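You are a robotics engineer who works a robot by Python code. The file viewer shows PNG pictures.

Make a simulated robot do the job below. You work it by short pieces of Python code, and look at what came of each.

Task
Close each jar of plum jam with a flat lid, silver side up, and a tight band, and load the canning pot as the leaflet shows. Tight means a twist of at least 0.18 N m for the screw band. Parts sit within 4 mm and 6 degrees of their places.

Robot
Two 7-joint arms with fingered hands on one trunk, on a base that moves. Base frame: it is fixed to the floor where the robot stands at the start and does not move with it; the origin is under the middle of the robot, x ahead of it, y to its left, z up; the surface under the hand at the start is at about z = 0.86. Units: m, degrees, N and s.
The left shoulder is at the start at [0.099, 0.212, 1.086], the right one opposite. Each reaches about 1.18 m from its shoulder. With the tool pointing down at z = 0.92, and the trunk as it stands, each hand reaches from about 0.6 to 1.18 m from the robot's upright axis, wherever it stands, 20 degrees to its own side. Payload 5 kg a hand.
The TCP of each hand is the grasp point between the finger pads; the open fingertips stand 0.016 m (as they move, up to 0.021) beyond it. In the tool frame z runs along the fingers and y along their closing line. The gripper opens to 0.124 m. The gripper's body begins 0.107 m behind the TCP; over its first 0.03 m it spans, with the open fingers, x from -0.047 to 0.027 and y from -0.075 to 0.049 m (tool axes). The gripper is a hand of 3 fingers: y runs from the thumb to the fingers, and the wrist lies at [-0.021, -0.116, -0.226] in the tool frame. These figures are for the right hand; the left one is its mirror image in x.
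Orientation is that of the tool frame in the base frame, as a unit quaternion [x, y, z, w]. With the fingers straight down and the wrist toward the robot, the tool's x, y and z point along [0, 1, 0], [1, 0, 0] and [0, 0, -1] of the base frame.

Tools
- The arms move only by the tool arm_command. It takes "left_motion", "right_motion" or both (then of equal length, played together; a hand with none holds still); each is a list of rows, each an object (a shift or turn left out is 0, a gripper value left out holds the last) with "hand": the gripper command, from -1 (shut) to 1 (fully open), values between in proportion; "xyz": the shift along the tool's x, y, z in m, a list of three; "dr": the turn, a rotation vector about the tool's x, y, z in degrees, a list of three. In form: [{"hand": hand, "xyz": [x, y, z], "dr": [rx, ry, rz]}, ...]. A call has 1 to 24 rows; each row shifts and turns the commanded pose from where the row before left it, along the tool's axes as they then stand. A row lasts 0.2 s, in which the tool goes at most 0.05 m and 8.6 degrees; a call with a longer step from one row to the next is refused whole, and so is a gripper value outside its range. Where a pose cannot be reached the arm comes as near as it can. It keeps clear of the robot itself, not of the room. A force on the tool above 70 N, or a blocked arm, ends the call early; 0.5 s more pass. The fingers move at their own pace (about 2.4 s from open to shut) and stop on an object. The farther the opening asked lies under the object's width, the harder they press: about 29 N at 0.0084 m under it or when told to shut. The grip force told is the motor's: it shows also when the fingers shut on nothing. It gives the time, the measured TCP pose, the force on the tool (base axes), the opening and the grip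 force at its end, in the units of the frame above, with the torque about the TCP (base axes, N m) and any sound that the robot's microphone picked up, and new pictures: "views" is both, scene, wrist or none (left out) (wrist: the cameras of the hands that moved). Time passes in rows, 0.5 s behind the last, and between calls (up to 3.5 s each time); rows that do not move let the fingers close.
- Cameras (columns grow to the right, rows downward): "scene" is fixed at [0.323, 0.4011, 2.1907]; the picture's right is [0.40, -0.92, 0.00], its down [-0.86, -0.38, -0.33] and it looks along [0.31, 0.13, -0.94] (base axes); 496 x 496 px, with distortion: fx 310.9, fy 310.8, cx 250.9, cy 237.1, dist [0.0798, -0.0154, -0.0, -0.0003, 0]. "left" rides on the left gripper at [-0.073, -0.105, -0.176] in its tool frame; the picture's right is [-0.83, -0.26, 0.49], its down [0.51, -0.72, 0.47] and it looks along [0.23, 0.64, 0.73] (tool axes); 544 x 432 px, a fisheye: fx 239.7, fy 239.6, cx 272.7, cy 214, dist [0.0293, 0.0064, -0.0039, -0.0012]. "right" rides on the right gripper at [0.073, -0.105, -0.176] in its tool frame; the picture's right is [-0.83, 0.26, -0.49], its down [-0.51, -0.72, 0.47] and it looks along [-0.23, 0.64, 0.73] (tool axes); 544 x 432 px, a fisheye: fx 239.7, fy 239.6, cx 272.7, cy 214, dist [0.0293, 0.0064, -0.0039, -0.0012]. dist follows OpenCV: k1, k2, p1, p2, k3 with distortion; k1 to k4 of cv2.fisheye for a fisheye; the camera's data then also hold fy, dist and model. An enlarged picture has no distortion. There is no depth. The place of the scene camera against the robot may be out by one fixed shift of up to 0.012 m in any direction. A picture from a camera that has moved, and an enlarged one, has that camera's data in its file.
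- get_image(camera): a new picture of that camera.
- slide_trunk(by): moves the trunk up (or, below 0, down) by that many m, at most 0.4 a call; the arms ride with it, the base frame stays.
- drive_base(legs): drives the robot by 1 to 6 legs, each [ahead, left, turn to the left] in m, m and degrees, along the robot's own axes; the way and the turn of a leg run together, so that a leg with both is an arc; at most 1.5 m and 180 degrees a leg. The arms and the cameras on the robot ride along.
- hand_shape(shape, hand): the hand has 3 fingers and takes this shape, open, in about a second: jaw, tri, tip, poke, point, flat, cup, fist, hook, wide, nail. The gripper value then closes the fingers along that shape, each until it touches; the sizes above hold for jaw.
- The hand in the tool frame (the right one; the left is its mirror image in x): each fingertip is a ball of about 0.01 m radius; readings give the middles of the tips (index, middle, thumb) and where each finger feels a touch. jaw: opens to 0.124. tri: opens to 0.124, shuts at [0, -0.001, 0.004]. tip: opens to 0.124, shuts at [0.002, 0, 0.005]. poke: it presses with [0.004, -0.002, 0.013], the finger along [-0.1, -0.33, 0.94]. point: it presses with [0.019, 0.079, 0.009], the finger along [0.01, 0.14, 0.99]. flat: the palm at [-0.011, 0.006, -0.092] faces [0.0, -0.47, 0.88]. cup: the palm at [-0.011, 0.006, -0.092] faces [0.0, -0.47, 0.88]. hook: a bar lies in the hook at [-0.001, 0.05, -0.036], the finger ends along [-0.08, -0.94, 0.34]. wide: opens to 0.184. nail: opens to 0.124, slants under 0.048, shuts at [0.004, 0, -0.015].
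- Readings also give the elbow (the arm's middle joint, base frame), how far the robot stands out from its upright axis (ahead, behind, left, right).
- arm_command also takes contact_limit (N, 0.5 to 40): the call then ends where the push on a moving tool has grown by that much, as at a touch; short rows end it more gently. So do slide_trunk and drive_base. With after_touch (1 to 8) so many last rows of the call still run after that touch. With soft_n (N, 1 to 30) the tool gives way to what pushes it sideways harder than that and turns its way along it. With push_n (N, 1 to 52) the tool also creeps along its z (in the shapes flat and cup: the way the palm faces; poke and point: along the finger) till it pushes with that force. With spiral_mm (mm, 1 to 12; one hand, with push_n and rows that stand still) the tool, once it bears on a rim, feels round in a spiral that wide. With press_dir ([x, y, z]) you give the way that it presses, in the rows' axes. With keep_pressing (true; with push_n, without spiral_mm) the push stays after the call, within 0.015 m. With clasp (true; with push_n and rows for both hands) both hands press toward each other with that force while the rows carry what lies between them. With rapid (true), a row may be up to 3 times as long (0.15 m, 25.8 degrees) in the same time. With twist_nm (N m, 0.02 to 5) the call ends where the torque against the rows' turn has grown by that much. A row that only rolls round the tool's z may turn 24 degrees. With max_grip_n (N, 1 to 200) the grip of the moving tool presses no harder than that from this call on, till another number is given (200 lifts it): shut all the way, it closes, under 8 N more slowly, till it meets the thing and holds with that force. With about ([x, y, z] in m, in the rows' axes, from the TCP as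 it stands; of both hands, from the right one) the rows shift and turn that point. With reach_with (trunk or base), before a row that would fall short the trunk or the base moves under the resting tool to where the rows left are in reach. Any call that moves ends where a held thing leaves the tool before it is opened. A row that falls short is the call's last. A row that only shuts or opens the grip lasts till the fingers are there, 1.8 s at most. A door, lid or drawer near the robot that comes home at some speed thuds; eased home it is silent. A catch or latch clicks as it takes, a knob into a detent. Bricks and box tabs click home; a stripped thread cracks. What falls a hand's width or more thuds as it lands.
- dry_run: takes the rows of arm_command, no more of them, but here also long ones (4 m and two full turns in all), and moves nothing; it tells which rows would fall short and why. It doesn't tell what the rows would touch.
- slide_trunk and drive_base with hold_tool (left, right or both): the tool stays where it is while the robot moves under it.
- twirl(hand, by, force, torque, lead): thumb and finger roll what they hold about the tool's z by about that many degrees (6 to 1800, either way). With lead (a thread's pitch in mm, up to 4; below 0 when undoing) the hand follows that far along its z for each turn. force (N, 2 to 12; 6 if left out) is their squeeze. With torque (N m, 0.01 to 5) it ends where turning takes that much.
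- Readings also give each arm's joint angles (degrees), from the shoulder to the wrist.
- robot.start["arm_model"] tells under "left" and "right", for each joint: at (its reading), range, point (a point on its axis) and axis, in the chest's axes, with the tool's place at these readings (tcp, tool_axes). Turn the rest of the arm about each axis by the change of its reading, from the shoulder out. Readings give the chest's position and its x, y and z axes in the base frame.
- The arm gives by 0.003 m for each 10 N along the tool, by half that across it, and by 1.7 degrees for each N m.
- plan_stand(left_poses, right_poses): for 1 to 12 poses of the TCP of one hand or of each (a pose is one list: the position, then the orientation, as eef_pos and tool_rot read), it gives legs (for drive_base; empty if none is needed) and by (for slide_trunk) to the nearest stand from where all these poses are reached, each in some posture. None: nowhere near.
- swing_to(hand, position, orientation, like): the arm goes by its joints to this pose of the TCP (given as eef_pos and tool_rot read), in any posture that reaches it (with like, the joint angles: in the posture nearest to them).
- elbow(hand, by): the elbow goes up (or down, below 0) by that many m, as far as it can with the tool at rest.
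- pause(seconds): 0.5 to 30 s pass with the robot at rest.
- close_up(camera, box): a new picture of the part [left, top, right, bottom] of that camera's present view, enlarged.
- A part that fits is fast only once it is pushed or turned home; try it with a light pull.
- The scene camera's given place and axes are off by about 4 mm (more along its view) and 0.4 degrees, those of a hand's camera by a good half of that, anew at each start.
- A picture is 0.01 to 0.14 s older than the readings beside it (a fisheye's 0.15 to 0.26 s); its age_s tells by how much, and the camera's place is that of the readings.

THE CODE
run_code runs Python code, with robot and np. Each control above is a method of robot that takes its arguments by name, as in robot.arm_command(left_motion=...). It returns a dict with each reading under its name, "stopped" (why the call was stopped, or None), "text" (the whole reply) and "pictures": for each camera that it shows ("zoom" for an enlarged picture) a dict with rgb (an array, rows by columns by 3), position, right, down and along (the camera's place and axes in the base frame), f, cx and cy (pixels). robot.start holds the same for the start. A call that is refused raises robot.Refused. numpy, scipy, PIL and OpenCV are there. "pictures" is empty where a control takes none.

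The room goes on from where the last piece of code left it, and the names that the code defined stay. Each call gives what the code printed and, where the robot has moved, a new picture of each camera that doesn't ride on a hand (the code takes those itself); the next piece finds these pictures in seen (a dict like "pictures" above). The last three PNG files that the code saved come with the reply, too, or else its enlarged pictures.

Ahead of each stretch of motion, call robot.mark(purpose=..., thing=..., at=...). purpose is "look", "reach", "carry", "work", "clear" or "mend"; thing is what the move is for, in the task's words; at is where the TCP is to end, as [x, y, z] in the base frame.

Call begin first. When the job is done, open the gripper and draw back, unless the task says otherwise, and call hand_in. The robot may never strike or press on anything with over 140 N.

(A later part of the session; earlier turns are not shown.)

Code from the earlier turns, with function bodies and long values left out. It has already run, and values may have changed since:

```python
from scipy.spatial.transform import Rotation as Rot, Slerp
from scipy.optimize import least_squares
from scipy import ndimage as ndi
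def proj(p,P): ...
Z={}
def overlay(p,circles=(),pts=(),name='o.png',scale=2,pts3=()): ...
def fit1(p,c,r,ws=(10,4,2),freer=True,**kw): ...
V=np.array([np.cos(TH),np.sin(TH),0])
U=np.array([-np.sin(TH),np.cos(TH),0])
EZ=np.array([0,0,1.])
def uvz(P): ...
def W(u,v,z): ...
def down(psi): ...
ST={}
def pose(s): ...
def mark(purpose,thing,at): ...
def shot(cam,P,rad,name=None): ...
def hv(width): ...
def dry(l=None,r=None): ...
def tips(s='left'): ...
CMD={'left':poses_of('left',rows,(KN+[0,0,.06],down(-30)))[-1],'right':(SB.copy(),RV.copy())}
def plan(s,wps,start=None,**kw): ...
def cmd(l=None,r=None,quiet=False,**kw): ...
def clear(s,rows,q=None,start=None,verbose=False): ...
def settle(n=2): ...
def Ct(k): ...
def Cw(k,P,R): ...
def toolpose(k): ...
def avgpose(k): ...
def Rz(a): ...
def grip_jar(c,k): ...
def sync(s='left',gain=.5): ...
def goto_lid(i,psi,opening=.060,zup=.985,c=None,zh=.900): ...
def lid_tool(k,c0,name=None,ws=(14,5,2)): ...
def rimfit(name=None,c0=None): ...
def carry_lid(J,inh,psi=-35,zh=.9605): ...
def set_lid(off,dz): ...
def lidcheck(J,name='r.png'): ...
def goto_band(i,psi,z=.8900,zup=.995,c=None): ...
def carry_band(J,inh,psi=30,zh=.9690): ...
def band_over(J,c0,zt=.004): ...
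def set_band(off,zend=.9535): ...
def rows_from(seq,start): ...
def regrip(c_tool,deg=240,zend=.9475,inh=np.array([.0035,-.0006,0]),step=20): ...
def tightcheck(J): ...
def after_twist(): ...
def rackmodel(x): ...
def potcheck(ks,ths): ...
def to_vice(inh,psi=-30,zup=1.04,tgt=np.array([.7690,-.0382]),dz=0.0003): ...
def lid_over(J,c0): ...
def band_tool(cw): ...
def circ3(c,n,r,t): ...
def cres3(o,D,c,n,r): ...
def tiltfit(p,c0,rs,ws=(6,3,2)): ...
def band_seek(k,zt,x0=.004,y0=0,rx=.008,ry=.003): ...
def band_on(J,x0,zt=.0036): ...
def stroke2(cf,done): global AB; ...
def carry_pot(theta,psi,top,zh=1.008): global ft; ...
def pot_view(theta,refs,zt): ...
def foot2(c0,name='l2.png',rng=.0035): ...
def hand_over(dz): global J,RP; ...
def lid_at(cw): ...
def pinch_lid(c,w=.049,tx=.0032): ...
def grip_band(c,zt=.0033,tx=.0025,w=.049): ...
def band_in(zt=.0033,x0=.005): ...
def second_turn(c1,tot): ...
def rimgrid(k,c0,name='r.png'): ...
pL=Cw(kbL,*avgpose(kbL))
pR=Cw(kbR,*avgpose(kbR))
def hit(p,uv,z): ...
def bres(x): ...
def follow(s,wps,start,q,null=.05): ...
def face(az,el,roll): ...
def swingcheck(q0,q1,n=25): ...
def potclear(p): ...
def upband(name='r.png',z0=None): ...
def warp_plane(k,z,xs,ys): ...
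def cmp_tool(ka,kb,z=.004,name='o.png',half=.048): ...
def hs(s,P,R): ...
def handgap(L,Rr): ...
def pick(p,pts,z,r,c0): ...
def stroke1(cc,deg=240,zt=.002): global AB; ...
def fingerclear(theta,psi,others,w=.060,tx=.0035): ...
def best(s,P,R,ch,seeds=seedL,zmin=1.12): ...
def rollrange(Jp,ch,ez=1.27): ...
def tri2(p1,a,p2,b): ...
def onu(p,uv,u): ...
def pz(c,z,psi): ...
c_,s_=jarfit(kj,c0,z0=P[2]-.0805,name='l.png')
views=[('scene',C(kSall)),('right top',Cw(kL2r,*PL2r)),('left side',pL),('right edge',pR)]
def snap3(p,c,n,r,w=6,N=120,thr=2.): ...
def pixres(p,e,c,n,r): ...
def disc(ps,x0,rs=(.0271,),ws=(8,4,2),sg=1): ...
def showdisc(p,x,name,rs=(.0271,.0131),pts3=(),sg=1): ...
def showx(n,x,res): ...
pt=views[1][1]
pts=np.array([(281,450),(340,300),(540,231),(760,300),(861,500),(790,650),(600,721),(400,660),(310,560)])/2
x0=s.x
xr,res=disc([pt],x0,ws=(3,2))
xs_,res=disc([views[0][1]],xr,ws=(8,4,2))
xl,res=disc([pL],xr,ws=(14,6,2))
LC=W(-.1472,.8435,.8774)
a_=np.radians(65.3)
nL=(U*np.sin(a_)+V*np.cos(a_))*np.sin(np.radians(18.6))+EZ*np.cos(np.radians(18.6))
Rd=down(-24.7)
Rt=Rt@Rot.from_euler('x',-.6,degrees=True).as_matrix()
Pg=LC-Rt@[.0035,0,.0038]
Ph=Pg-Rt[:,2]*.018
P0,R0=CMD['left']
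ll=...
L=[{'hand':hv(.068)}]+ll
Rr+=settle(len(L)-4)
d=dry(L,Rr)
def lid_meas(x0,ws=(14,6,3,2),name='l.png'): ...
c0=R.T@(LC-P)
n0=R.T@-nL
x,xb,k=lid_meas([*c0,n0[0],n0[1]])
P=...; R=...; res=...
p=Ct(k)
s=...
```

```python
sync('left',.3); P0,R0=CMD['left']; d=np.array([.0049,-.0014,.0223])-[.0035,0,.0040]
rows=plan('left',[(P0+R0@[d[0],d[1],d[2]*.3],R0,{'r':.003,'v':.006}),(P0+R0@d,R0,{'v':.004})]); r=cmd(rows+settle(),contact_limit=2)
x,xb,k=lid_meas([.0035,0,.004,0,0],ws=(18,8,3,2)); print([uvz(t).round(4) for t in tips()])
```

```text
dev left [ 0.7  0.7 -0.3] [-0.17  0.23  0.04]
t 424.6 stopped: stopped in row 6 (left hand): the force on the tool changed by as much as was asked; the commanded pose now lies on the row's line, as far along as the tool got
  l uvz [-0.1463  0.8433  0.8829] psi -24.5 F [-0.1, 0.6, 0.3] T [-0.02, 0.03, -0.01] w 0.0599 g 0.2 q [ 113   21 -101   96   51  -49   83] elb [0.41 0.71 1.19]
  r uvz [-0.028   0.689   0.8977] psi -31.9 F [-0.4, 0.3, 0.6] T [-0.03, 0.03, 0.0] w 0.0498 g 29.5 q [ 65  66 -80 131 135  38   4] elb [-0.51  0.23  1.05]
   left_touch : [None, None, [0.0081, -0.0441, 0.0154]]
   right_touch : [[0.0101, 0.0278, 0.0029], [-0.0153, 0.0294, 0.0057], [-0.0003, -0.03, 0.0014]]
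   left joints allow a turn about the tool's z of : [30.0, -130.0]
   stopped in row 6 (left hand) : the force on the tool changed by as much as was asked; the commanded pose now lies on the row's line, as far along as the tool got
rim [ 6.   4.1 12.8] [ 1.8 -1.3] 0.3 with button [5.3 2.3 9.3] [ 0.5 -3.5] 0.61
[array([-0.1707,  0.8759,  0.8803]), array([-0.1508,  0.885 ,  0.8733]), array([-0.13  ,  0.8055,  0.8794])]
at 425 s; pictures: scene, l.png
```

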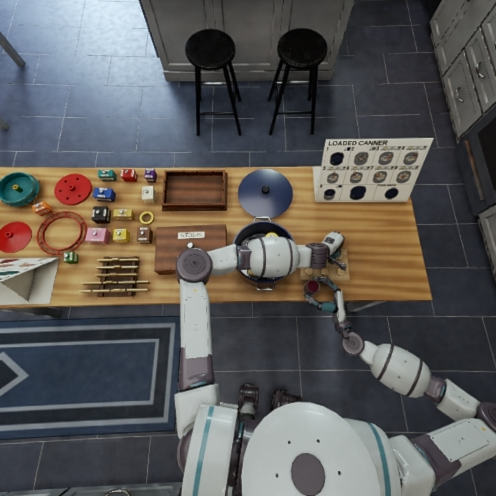

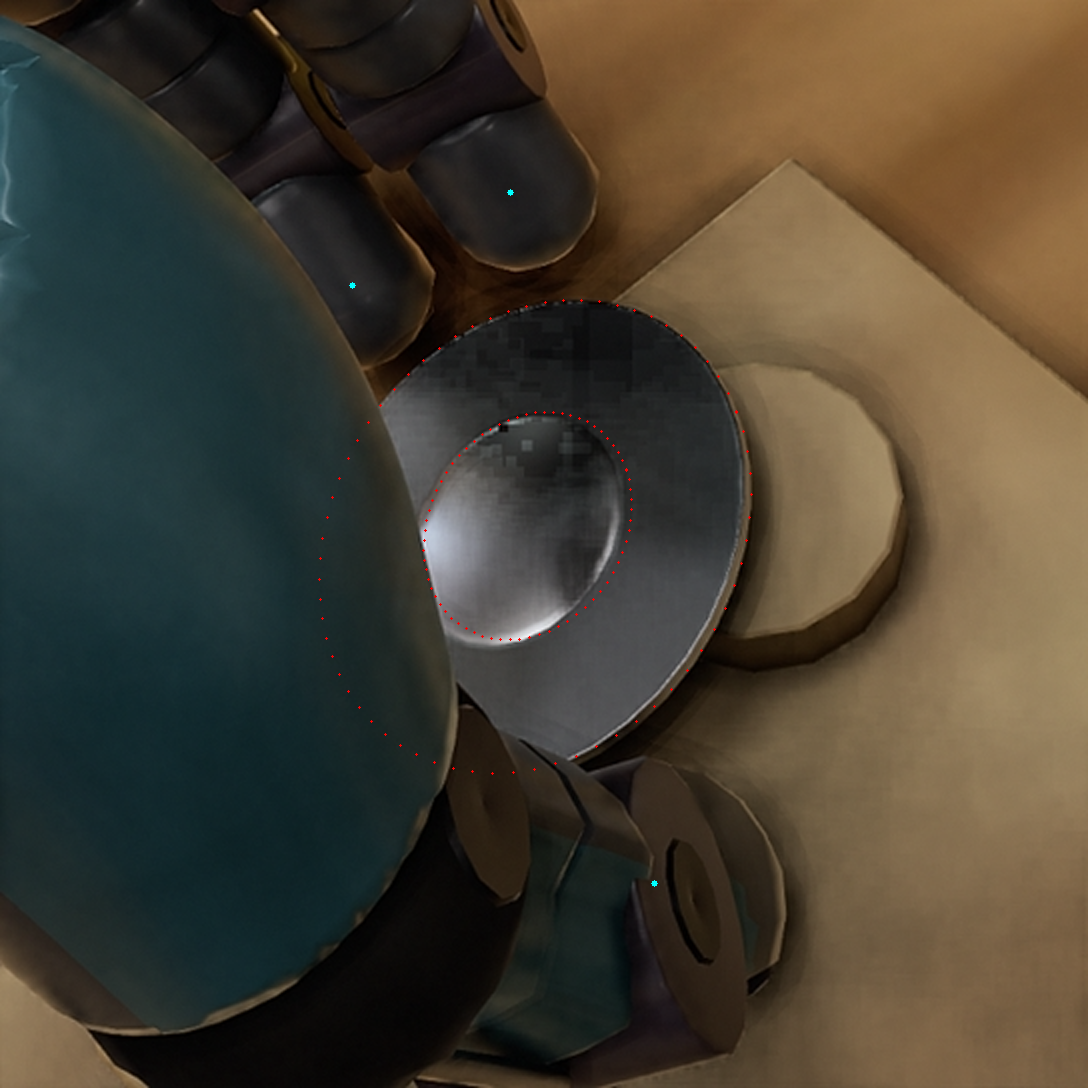

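```python
p=Ct(k); P,R=avgpose(k)
rim=np.array([(381,407),(430,355),(500,315),(570,300),(640,310),(700,355),(735,420),(746,490),(737,570),(708,640),(655,700),(610,736),(568,759)])/2
bt=np.array([(422,540),(440,480),(490,430),(545,416),(600,440),(622,510),(600,585),(550,630),(495,645),(450,630)])/2
s=least_squares(lambda x:np.r_[pixres(p,rim,x[:3],[x[3],x[4],1],.0271),pixres(p,bt,x[:3],[x[3],x[4],1],.0130)],[.0035,0,.005,0,0],x_scale=[1e-3]*3+[.02]*2); print((s.x[:3]*1000).round(1),np.degrees(s.x[3:]).round(1),s.fun.round(1))
x2,res=disc([p],s.x,rs=(.0271,.013),ws=(2,2)); print((x2[:3]*1000).round(1),np.degrees(x2[3:]).round(1),res); showdisc(p,x2,'l.png',pts3=ST['left_fingertips'])
nw=-R@np.array([x2[3],x2[4],1]); showx('world',np.r_[P+R@x2[:3],nw[:2]/nw[2]],res); print('by pose',R.T@(LC-P)*1000)
kr=shot('right',LC,.06,'r.png'); ks=shot('scene',LC,.07,'s.png')
```

```text
[5.  1.6 8.6] [ 0.6 -3.5] [-0.5  0.5  0.2  0.3  1.2  0.  -0.5 -0.2  1.5  2.2 -0.7 -1.3 -1.4 -1.5  0.1  0.2 -0.7 -1.  -1.6  0.4 -0.1  0.6  1.1]
[4.2 0.  5.3] [ 0.5 -5.1] 0.32946511946479085
world [-0.1443  0.8439  0.877 ] tilt 18.2 down toward psi 51.1 0.33
by pose [1.3673 0.897  5.7204]
at 425 s; pictures: l.png, r.png, s.png
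```

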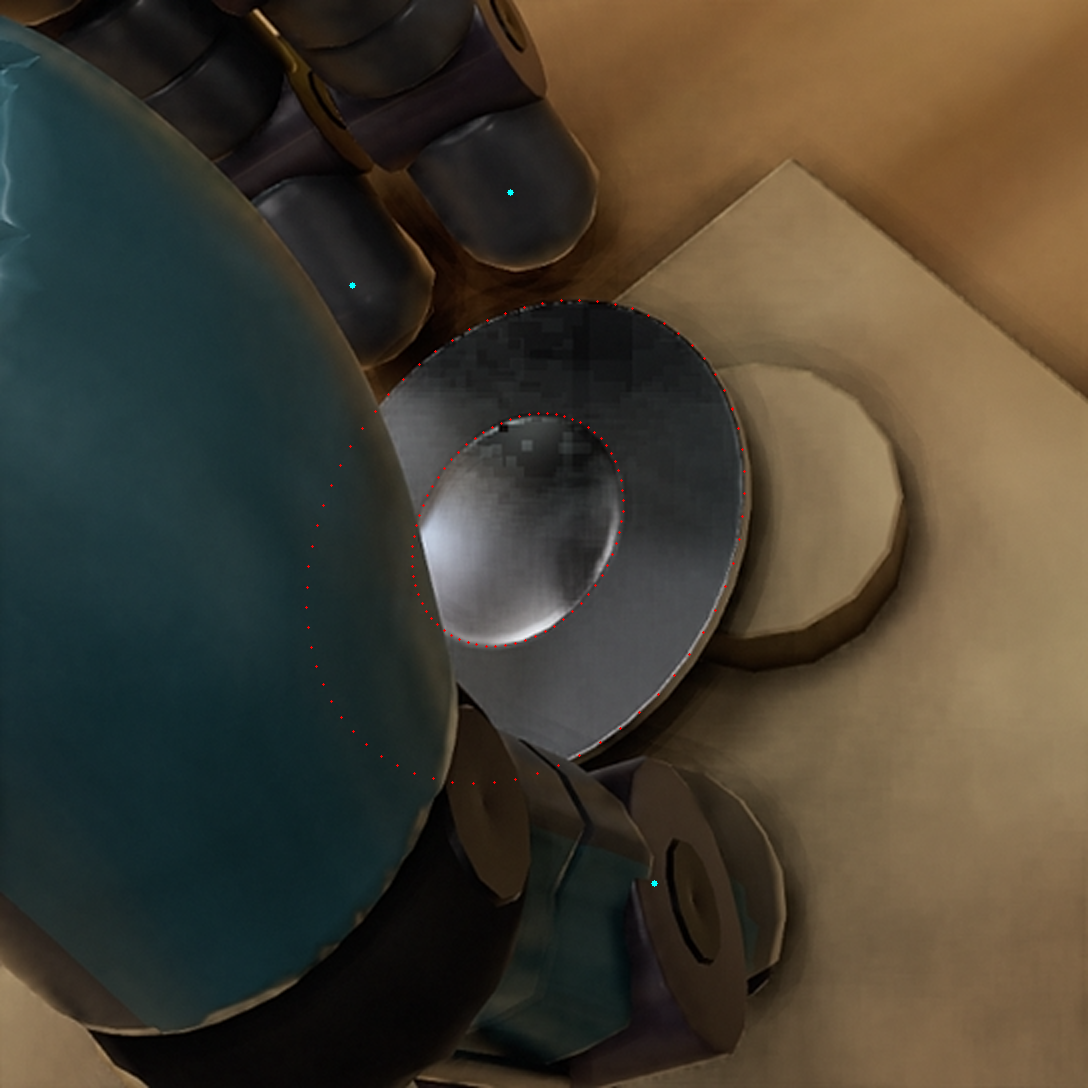

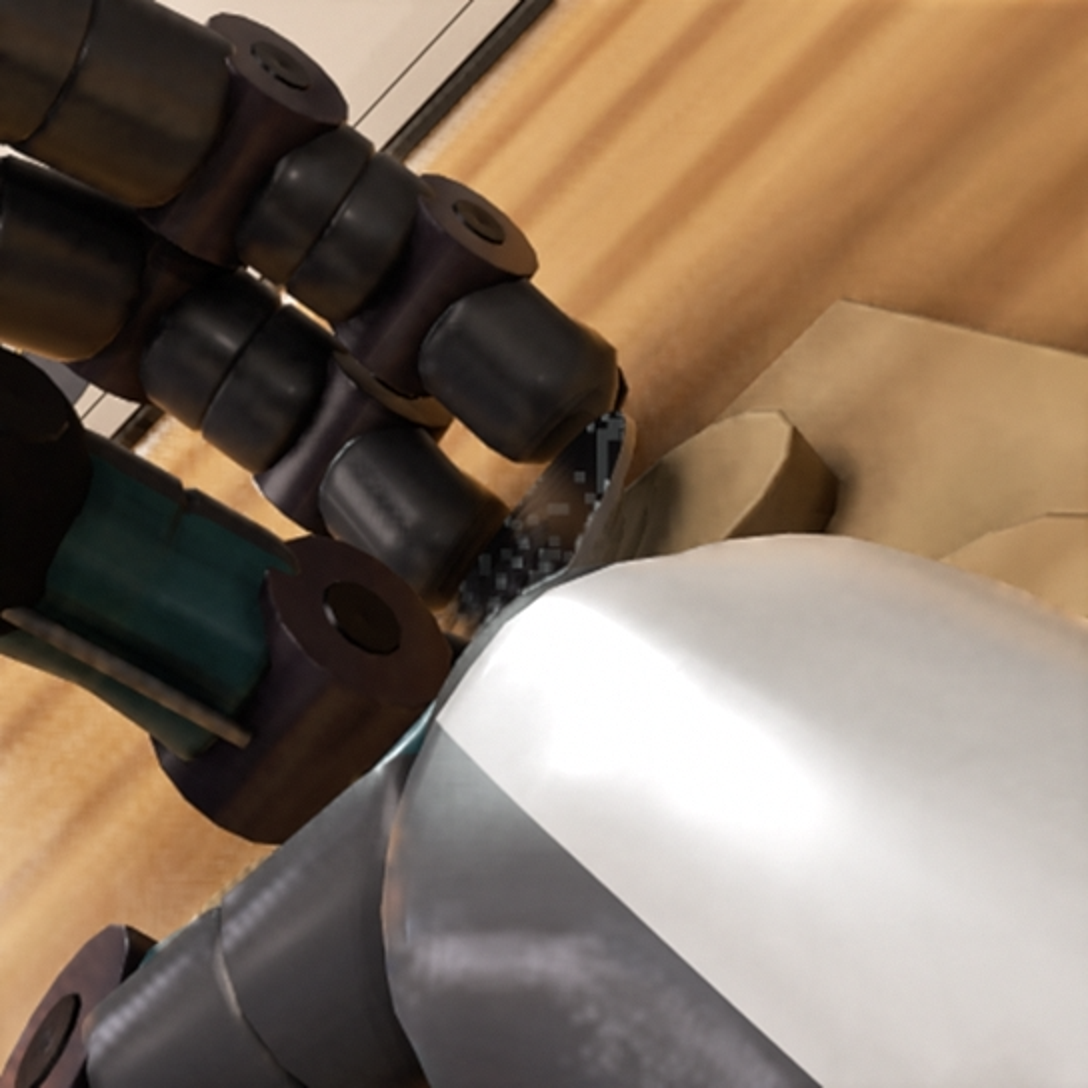

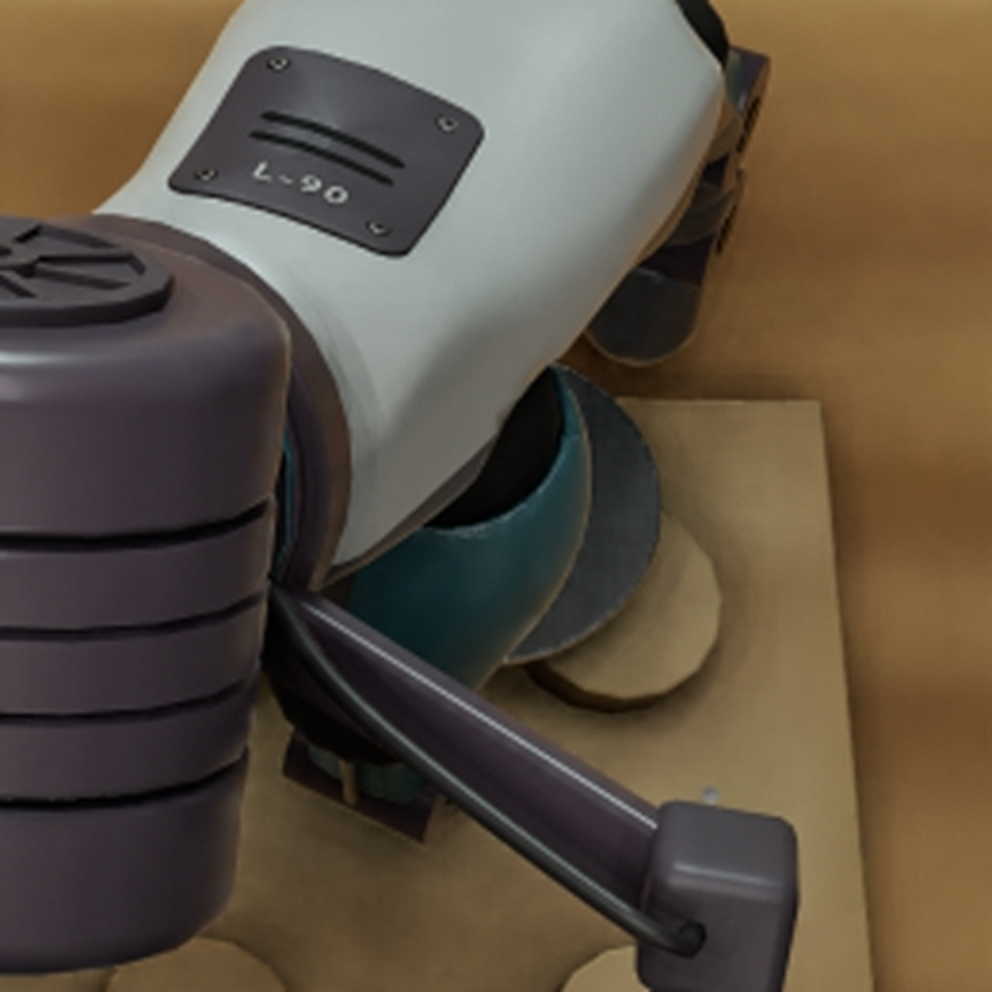

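```python
cp_,_,e,rms=fit1(Cw(k,P,R),W(-.166,.826,.875),.0157,ws=(16,6,2),freer=False); print('peg',uvz(cp_),len(e),rms,'lid',uvz(P+R@x2[:3])); PEG_REL=cp_-(P+R@x2[:3]); print(uvz(PEG_REL))
sync('left',.3); P0,R0=CMD['left']; cw=P0+R0@x2[:3]; R1=Rz(-11)@R0@Rot.from_euler('x',.4,degrees=True).as_matrix()
P1=cw+Rz(-11)@R0@(-np.array([.0038,0,x2[2]]))+EZ*.0003
for t in ST['left_fingertips']: print(((P1+R1@t)-(P0+R0@t))[2]*1000)
rows=plan('left',[(P1,R1,{'w':4})]); mark('reach','last flat lid',P1); r=cmd(rows+settle(),contact_limit=2.5)
x,xb,k=lid_meas([.0038,0,.0055,0,-.02],ws=(8,4,2))
```

```text
peg [-0.1649  0.8292  0.875 ] 58 0.5487473764744127 lid [-0.1443  0.8439  0.877 ]
[-0.0206 -0.0147 -0.002 ]
-0.07614509018194493
-0.07613378627180367
0.45980473308915304
 dev left [0.4 1.  0.1] [-0.08  0.31  0.06]
t 426.1 stopped: None
  l uvz [-0.1459  0.8436  0.8834] psi -35.6 F [0.6, 0.5, 0.2] T [0.0, 0.01, 0.0] w 0.0599 g 0.2 q [ 115   21 -103   93   62  -40   66] elb [0.41 0.7  1.2 ]
  r uvz [-0.0277  0.6878  0.8972] psi -31.8 F [-0.4, -0.3, -0.6] T [-0.05, 0.02, 0.0] w 0.0491 g 28.8 q [ 65  66 -80 131 134  38   5] elb [-0.5   0.23  1.05]
   left_mean force : [-0.04, -0.49, 0.14]
   right_mean force : [-0.03, 0.79, -0.23]
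   right_touch : [[0.0078, 0.029, 0.0028], [-0.0154, 0.0279, 0.0053], [-0.0006, -0.0298, 0.0025]]
   left joints allow a turn about the tool's z of : [20.0, -150.0]
rim [ 5.5  2.5 11.5] [1.2 1.3] 0.27 with button [4.7 0.6 7.9] [ 0.1 -1. ] 0.32
at 426 s; pictures: scene, l.png
```

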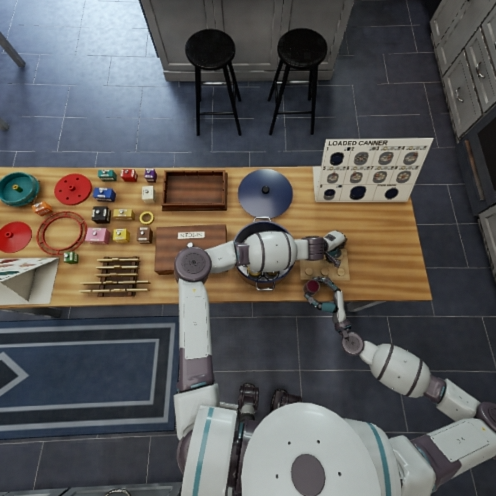

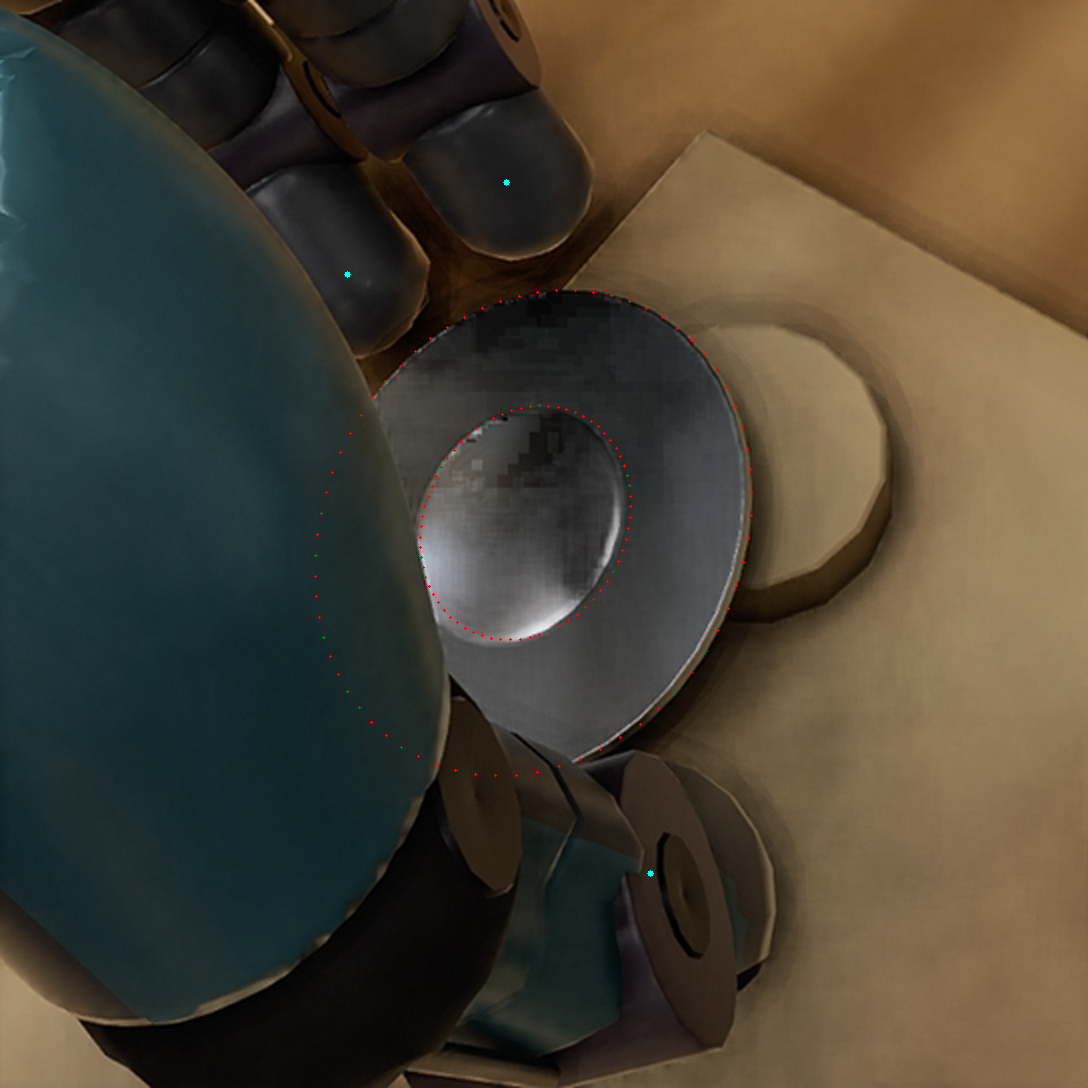

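```python
p=Ct(k); x3,res=disc([p],[.004,-.0004,.0057,.005,-.025],rs=(.0271,.013),ws=(2,2,1.5)); print((x3[:3]*1000).round(1),np.degrees(x3[3:]).round(1),res); showdisc(p,x3,'l2.png',pts3=ST['left_fingertips']); kpre=k
r=cmd([{'hand':hv(.0487)}]+settle(2)); print(ST['left_fingertips'])
k=shot('left',pose('left')[0]+pose('left')[1]@[0,0,.0055],.055); p=Ct(k); x4,res=disc([p],x3,rs=(.0271,.013),ws=(8,3,2,1.5)); print((x4[:3]*1000).round(1),np.degrees(x4[3:]).round(1),res); showdisc(p,x4,'l.png',pts3=ST['left_fingertips'])
```

```text
[ 4.1 -0.8  5.4] [-0.5 -2.1] 0.3300095124419094
 dev left [-1.4 -0.   0.4] [-0.08  0.31  0.06]
t 428.1 stopped: stopped in row 3 (left hand): the held thing left the tool; the commanded pose is now the measured one
  l uvz [-0.1476  0.8426  0.8837] psi -35.6 F [0.5, -0.3, -1.1] T [0.03, 0.01, 0.01] w 0.0471 g 0.0 q [ 115   21 -103   93   62  -40   66] elb [0.41 0.7  1.2 ]
  r uvz [-0.0279  0.6878  0.8973] psi -31.8 F [-0.1, 1.3, -0.1] T [-0.05, -0.01, 0.02] w 0.0491 g 28.3 q [ 65  66 -80 131 134  38   5] elb [-0.51  0.23  1.05]
   left_mean force : [0.06, 0.11, 0.05]
   right_mean force : [0.06, 0.42, -0.15]
   right_touch : [[0.0077, 0.029, 0.0029], [-0.0152, 0.0293, 0.006], [-0.0006, -0.0297, 0.0021]]
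   left joints allow a turn about the tool's z of : [20.0, -150.0]
   stopped in row 3 (left hand) : the held thing left the tool; the commanded pose is now the measured one
[[-0.0083, 0.0329, 0.0048], [0.016, 0.0345, 0.0051], [0.0007, -0.0345, 0.0038]]
[ 0.2 -4.4 -2.5] [-10.2  -3. ] 0.5208555324619086
at 428 s; pictures: scene, l2.png, l.png
```

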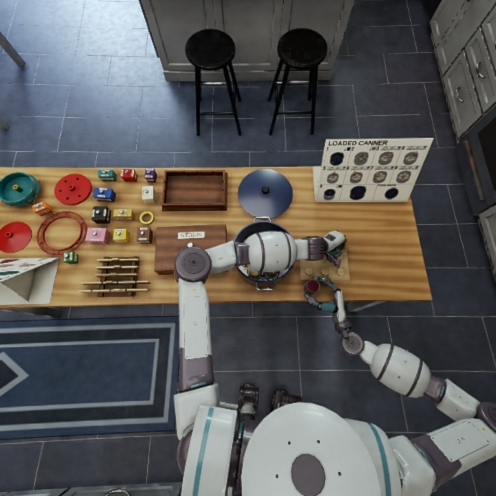

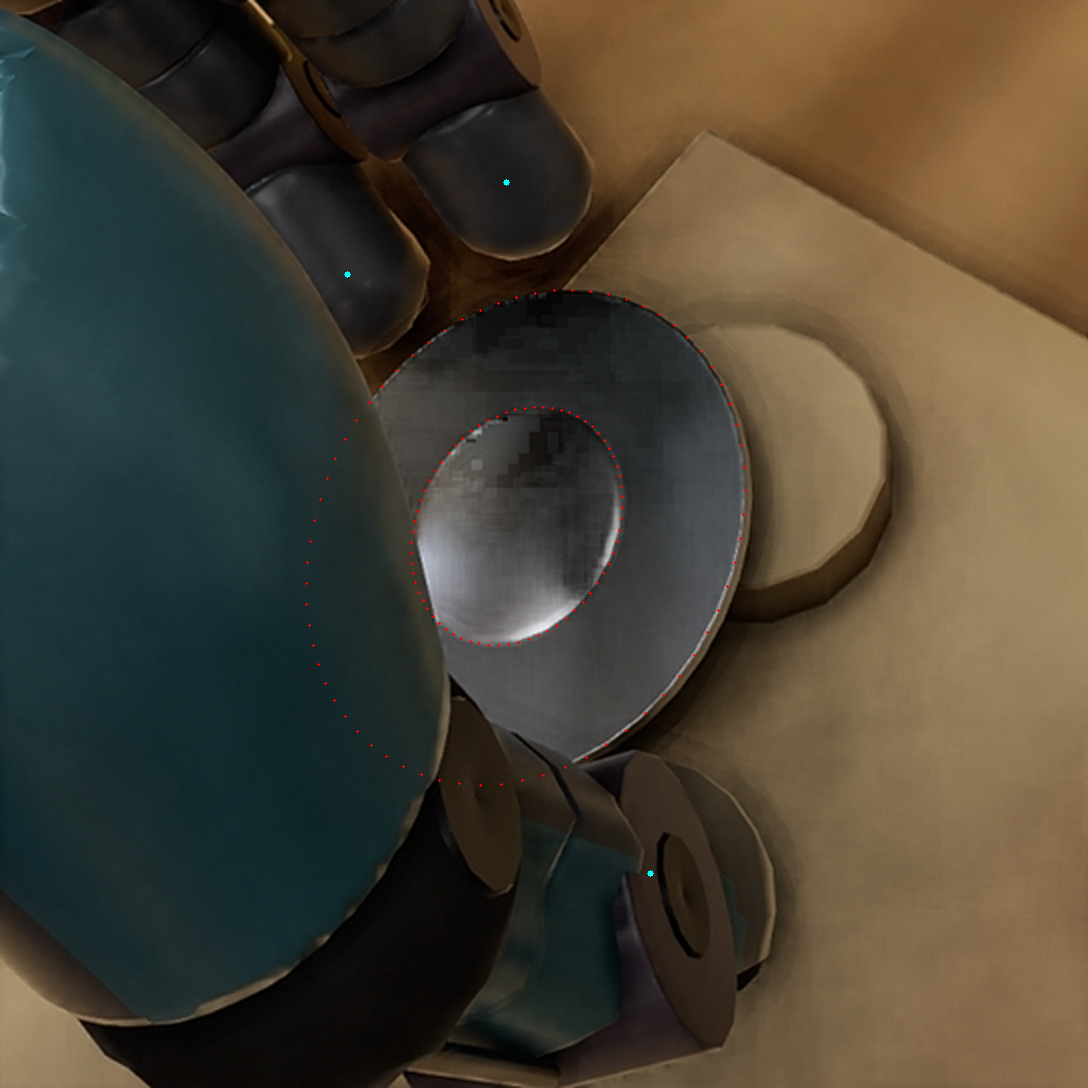

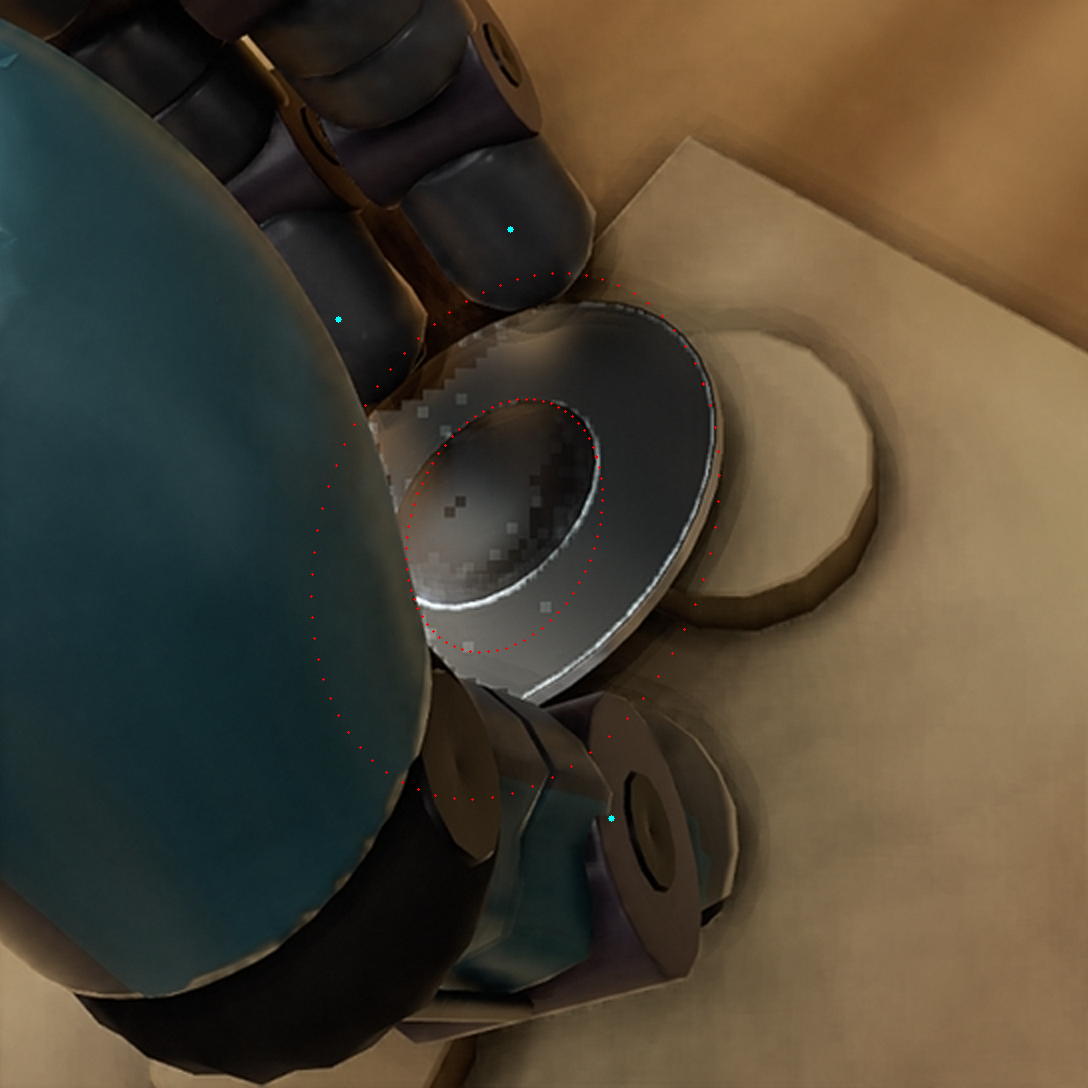

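```python
p=Ct(k); P,R=avgpose(k)
rim=np.array([(380,406),(440,355),(510,316),(580,302),(640,311),(690,350),(712,410),(710,480),(680,550),(630,615),(570,665),(525,695)])/2
bt=np.array([(405,500),(450,432),(500,404),(545,400),(585,420),(598,460),(580,520),(530,575),(470,605),(420,601)])/2
s=least_squares(lambda x:np.r_[pixres(p,rim,x[:3],[x[3],x[4],1],.0271),pixres(p,bt,x[:3],[x[3],x[4],1],.0130)],[.005,.002,.007,0,-.3],x_scale=[1e-3]*3+[.02]*2); print((s.x[:3]*1000).round(1),np.degrees(np.arctan(s.x[3:])).round(1),s.fun.round(1))
x5,res=disc([p],s.x,rs=(.0271,.013),ws=(2,1.5)); print((x5[:3]*1000).round(1),np.degrees(np.arctan(x5[3:])).round(1),res); showdisc(p,x5,'l.png',pts3=ST['left_fingertips'])
nw=-R@np.array([x5[3],x5[4],1]); nw/=np.linalg.norm(nw); cw=P+R@x5[:3]; showx('world',np.r_[cw,nw[:2]/nw[2]],res)
E=circ3(cw,nw,.0271,np.linspace(0,2*np.pi,24,endpoint=False)); print(np.array([uvz(a) for a in E]).round(4))
kr=shot('right',LC,.05,'r.png'); ks=shot('scene',LC,.07,'s.png'); print([uvz(t).round(4) for t in tips()])
```

```text
[3.8 3.3 5.9] [  1.9 -17.7] [-0.8 -0.6  0.4 -0.1 -0.5 -1.2 -1.   1.4  0.9 -0.1 -1.7 -0.9 -1.2  2.2  1.9  0.7  0.7  0.7  0.7  0.4  1.3  1.7]
[3.3 2.4 4. ] [  1.5 -18. ] 0.29024811406760487
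world [-0.1471  0.8459  0.8789] tilt 24.0 down toward psi 5.9 0.29
[[-0.1367  0.8229  0.8886]
 [-0.1435  0.8213  0.8896]
 [-0.1506  0.8214  0.8899]
 [-0.1574  0.8232  0.8894]
 [-0.1635  0.8265  0.8882]
 [-0.1685  0.8312  0.8864]
 [-0.1721  0.8368  0.884 ]
 [-0.1739  0.8431  0.8813]
 [-0.1739  0.8496  0.8785]
 [-0.1721  0.8558  0.8756]
 [-0.1686  0.8613  0.873 ]
 [-0.1636  0.8658  0.8708]
 [-0.1575  0.869   0.8691]
 [-0.1506  0.8705  0.8681]
 [-0.1436  0.8704  0.8678]
 [-0.1368  0.8686  0.8683]
 [-0.1306  0.8653  0.8695]
 [-0.1256  0.8607  0.8713]
 [-0.1221  0.855   0.8737]
 [-0.1202  0.8487  0.8764]
 [-0.1202  0.8423  0.8792]
 [-0.122   0.8361  0.8821]
 [-0.1256  0.8305  0.8847]
 [-0.1305  0.826   0.8869]]
[array([-0.1744,  0.8639,  0.8818]), array([-0.1567,  0.8786,  0.874 ]), array([-0.128 ,  0.8143,  0.8798])]
at 428 s; pictures: l.png, r.png, s.png
```

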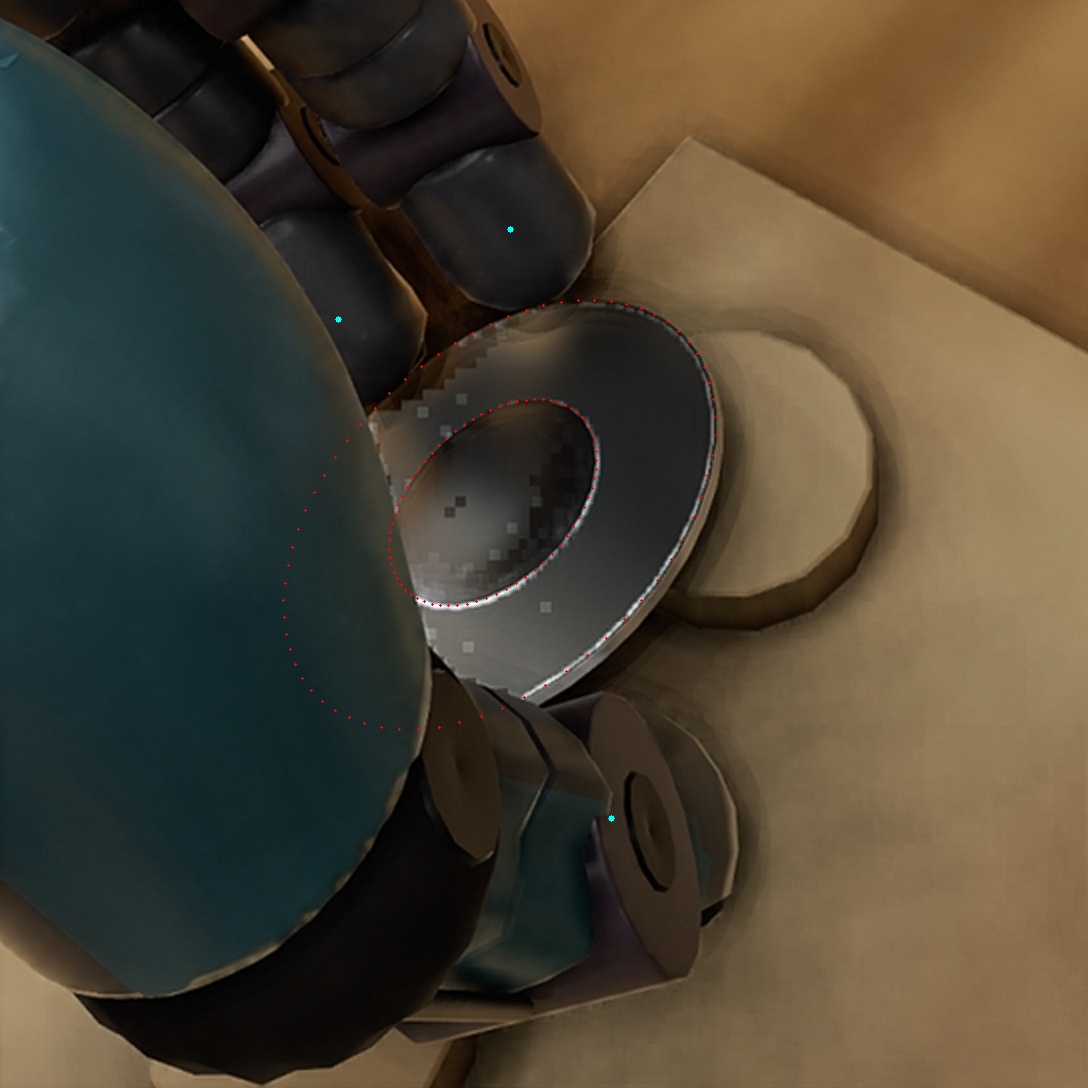

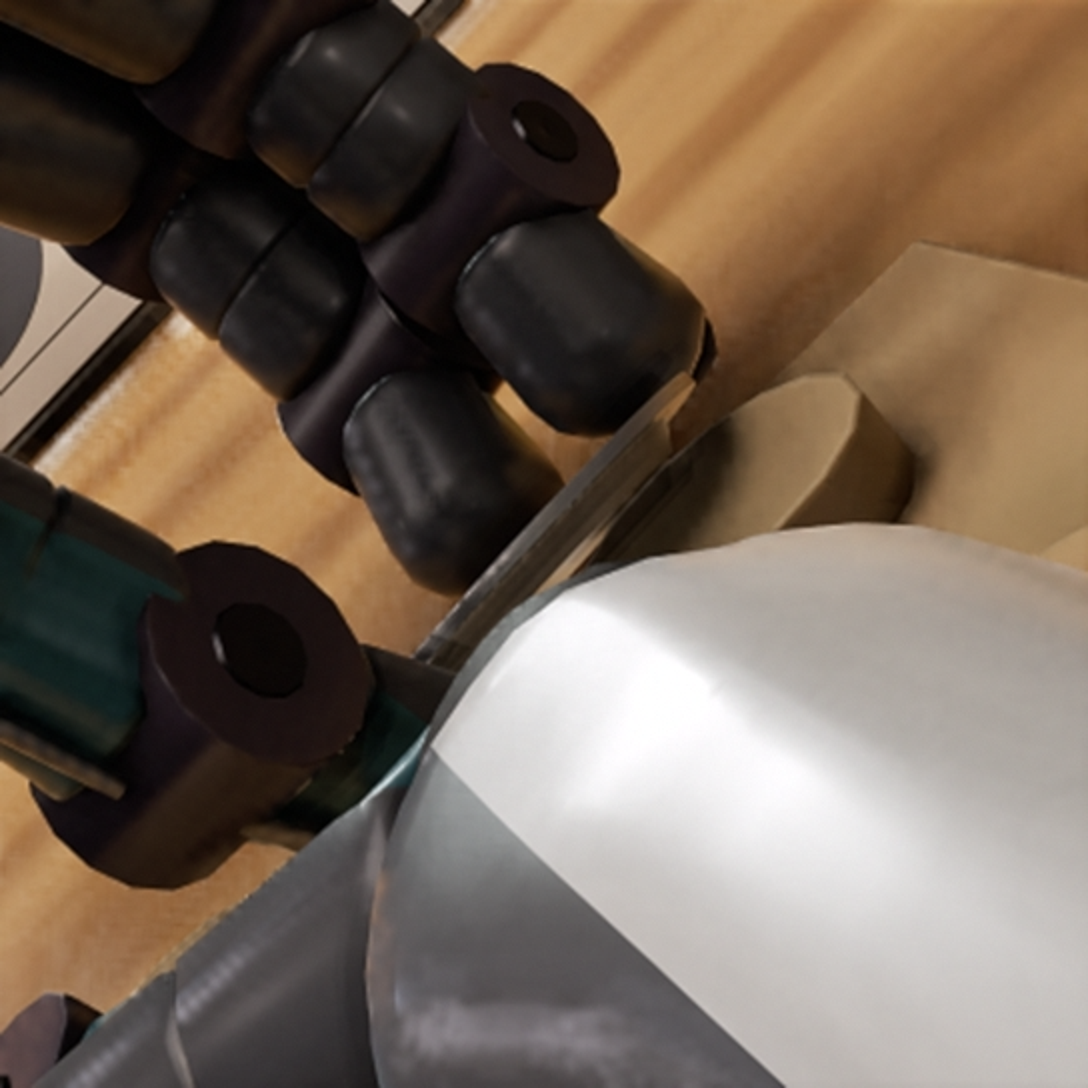

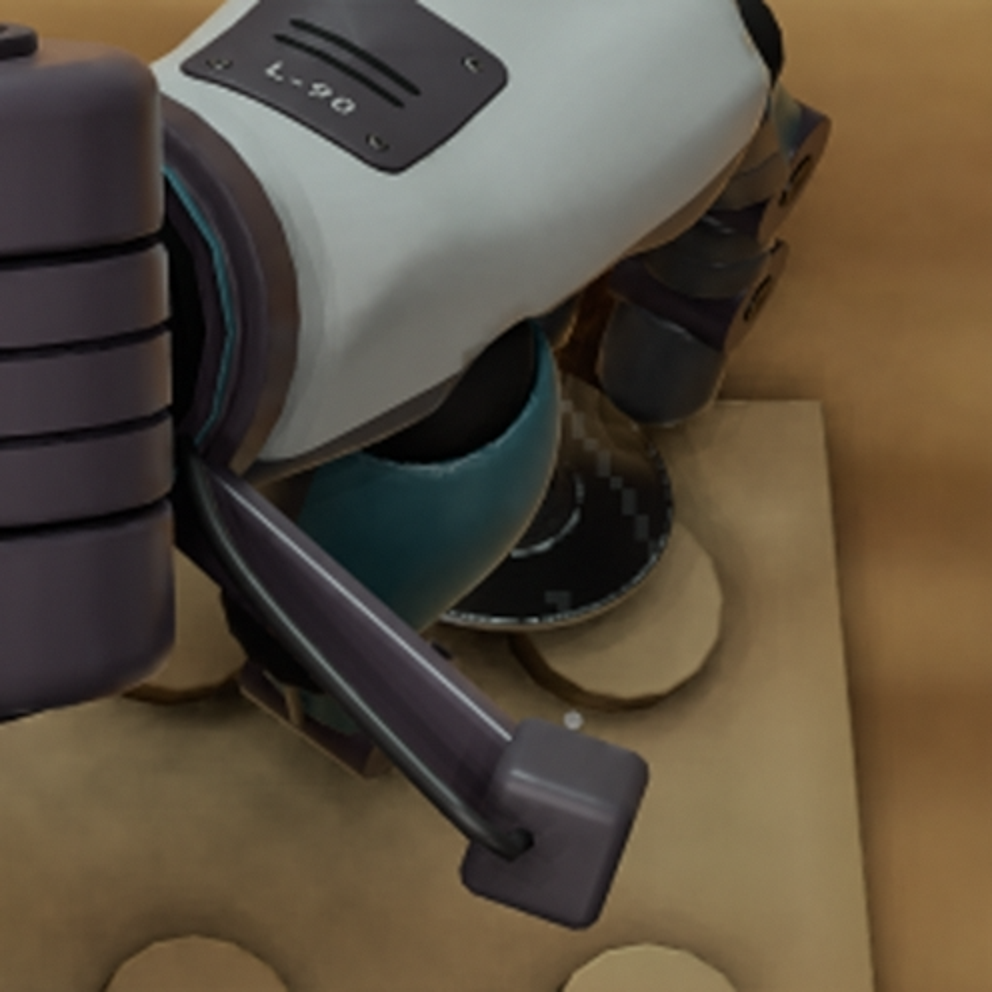

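```python
mark('mend','last flat lid, leaning on its peg',pose('left')[0])
r=cmd([{'hand':hv(.064)}]+settle(2))
k=shot('left',pose('left')[0]+pose('left')[1]@[0,0,.0055],.055); p=Ct(k); P,R=avgpose(k); x6,res=disc([p],x3,rs=(.0271,.013),ws=(14,8,3,2,1.5)); print((x6[:3]*1000).round(1),np.degrees(x6[3:]).round(1),res); showdisc(p,x6,'l.png',pts3=ST['left_fingertips'])
nw=-R@np.array([x6[3],x6[4],1]); nw/=np.linalg.norm(nw); cw=P+R@x6[:3]; showx('world',np.r_[cw,nw[:2]/nw[2]],res)
```

```text
dev left [-1.3 -0.1  0.4] [-0.08  0.31  0.06]
t 429.4 stopped: None
  l uvz [-0.1476  0.8425  0.8837] psi -35.6 F [0.0, 0.5, -0.6] T [0.01, 0.01, 0.02] w 0.0606 g 0.0 q [ 115   21 -103   93   62  -40   66] elb [0.41 0.7  1.2 ]
  r uvz [-0.0279  0.6878  0.8973] psi -31.8 F [-0.5, 0.0, 0.1] T [-0.06, 0.03, 0.0] w 0.0491 g 28.7 q [ 65  66 -80 131 134  38   5] elb [-0.5   0.23  1.05]
   left_mean force : [-0.04, -0.26, 0.05]
   right_mean force : [0.09, 0.4, 0.05]
   right_touch : [[0.0074, 0.0291, 0.0027], [-0.0148, 0.0297, 0.0062], [0.0001, -0.0303, 0.0025]]
   left joints allow a turn about the tool's z of : [20.0, -150.0]
[3.8 0.5 5.7] [-0.8 -0.1] 0.4597771281608318
world [-0.146   0.8442  0.8771] tilt 18.8 down toward psi 54.7 0.46
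at 429 s; pictures: scene, l.png
```

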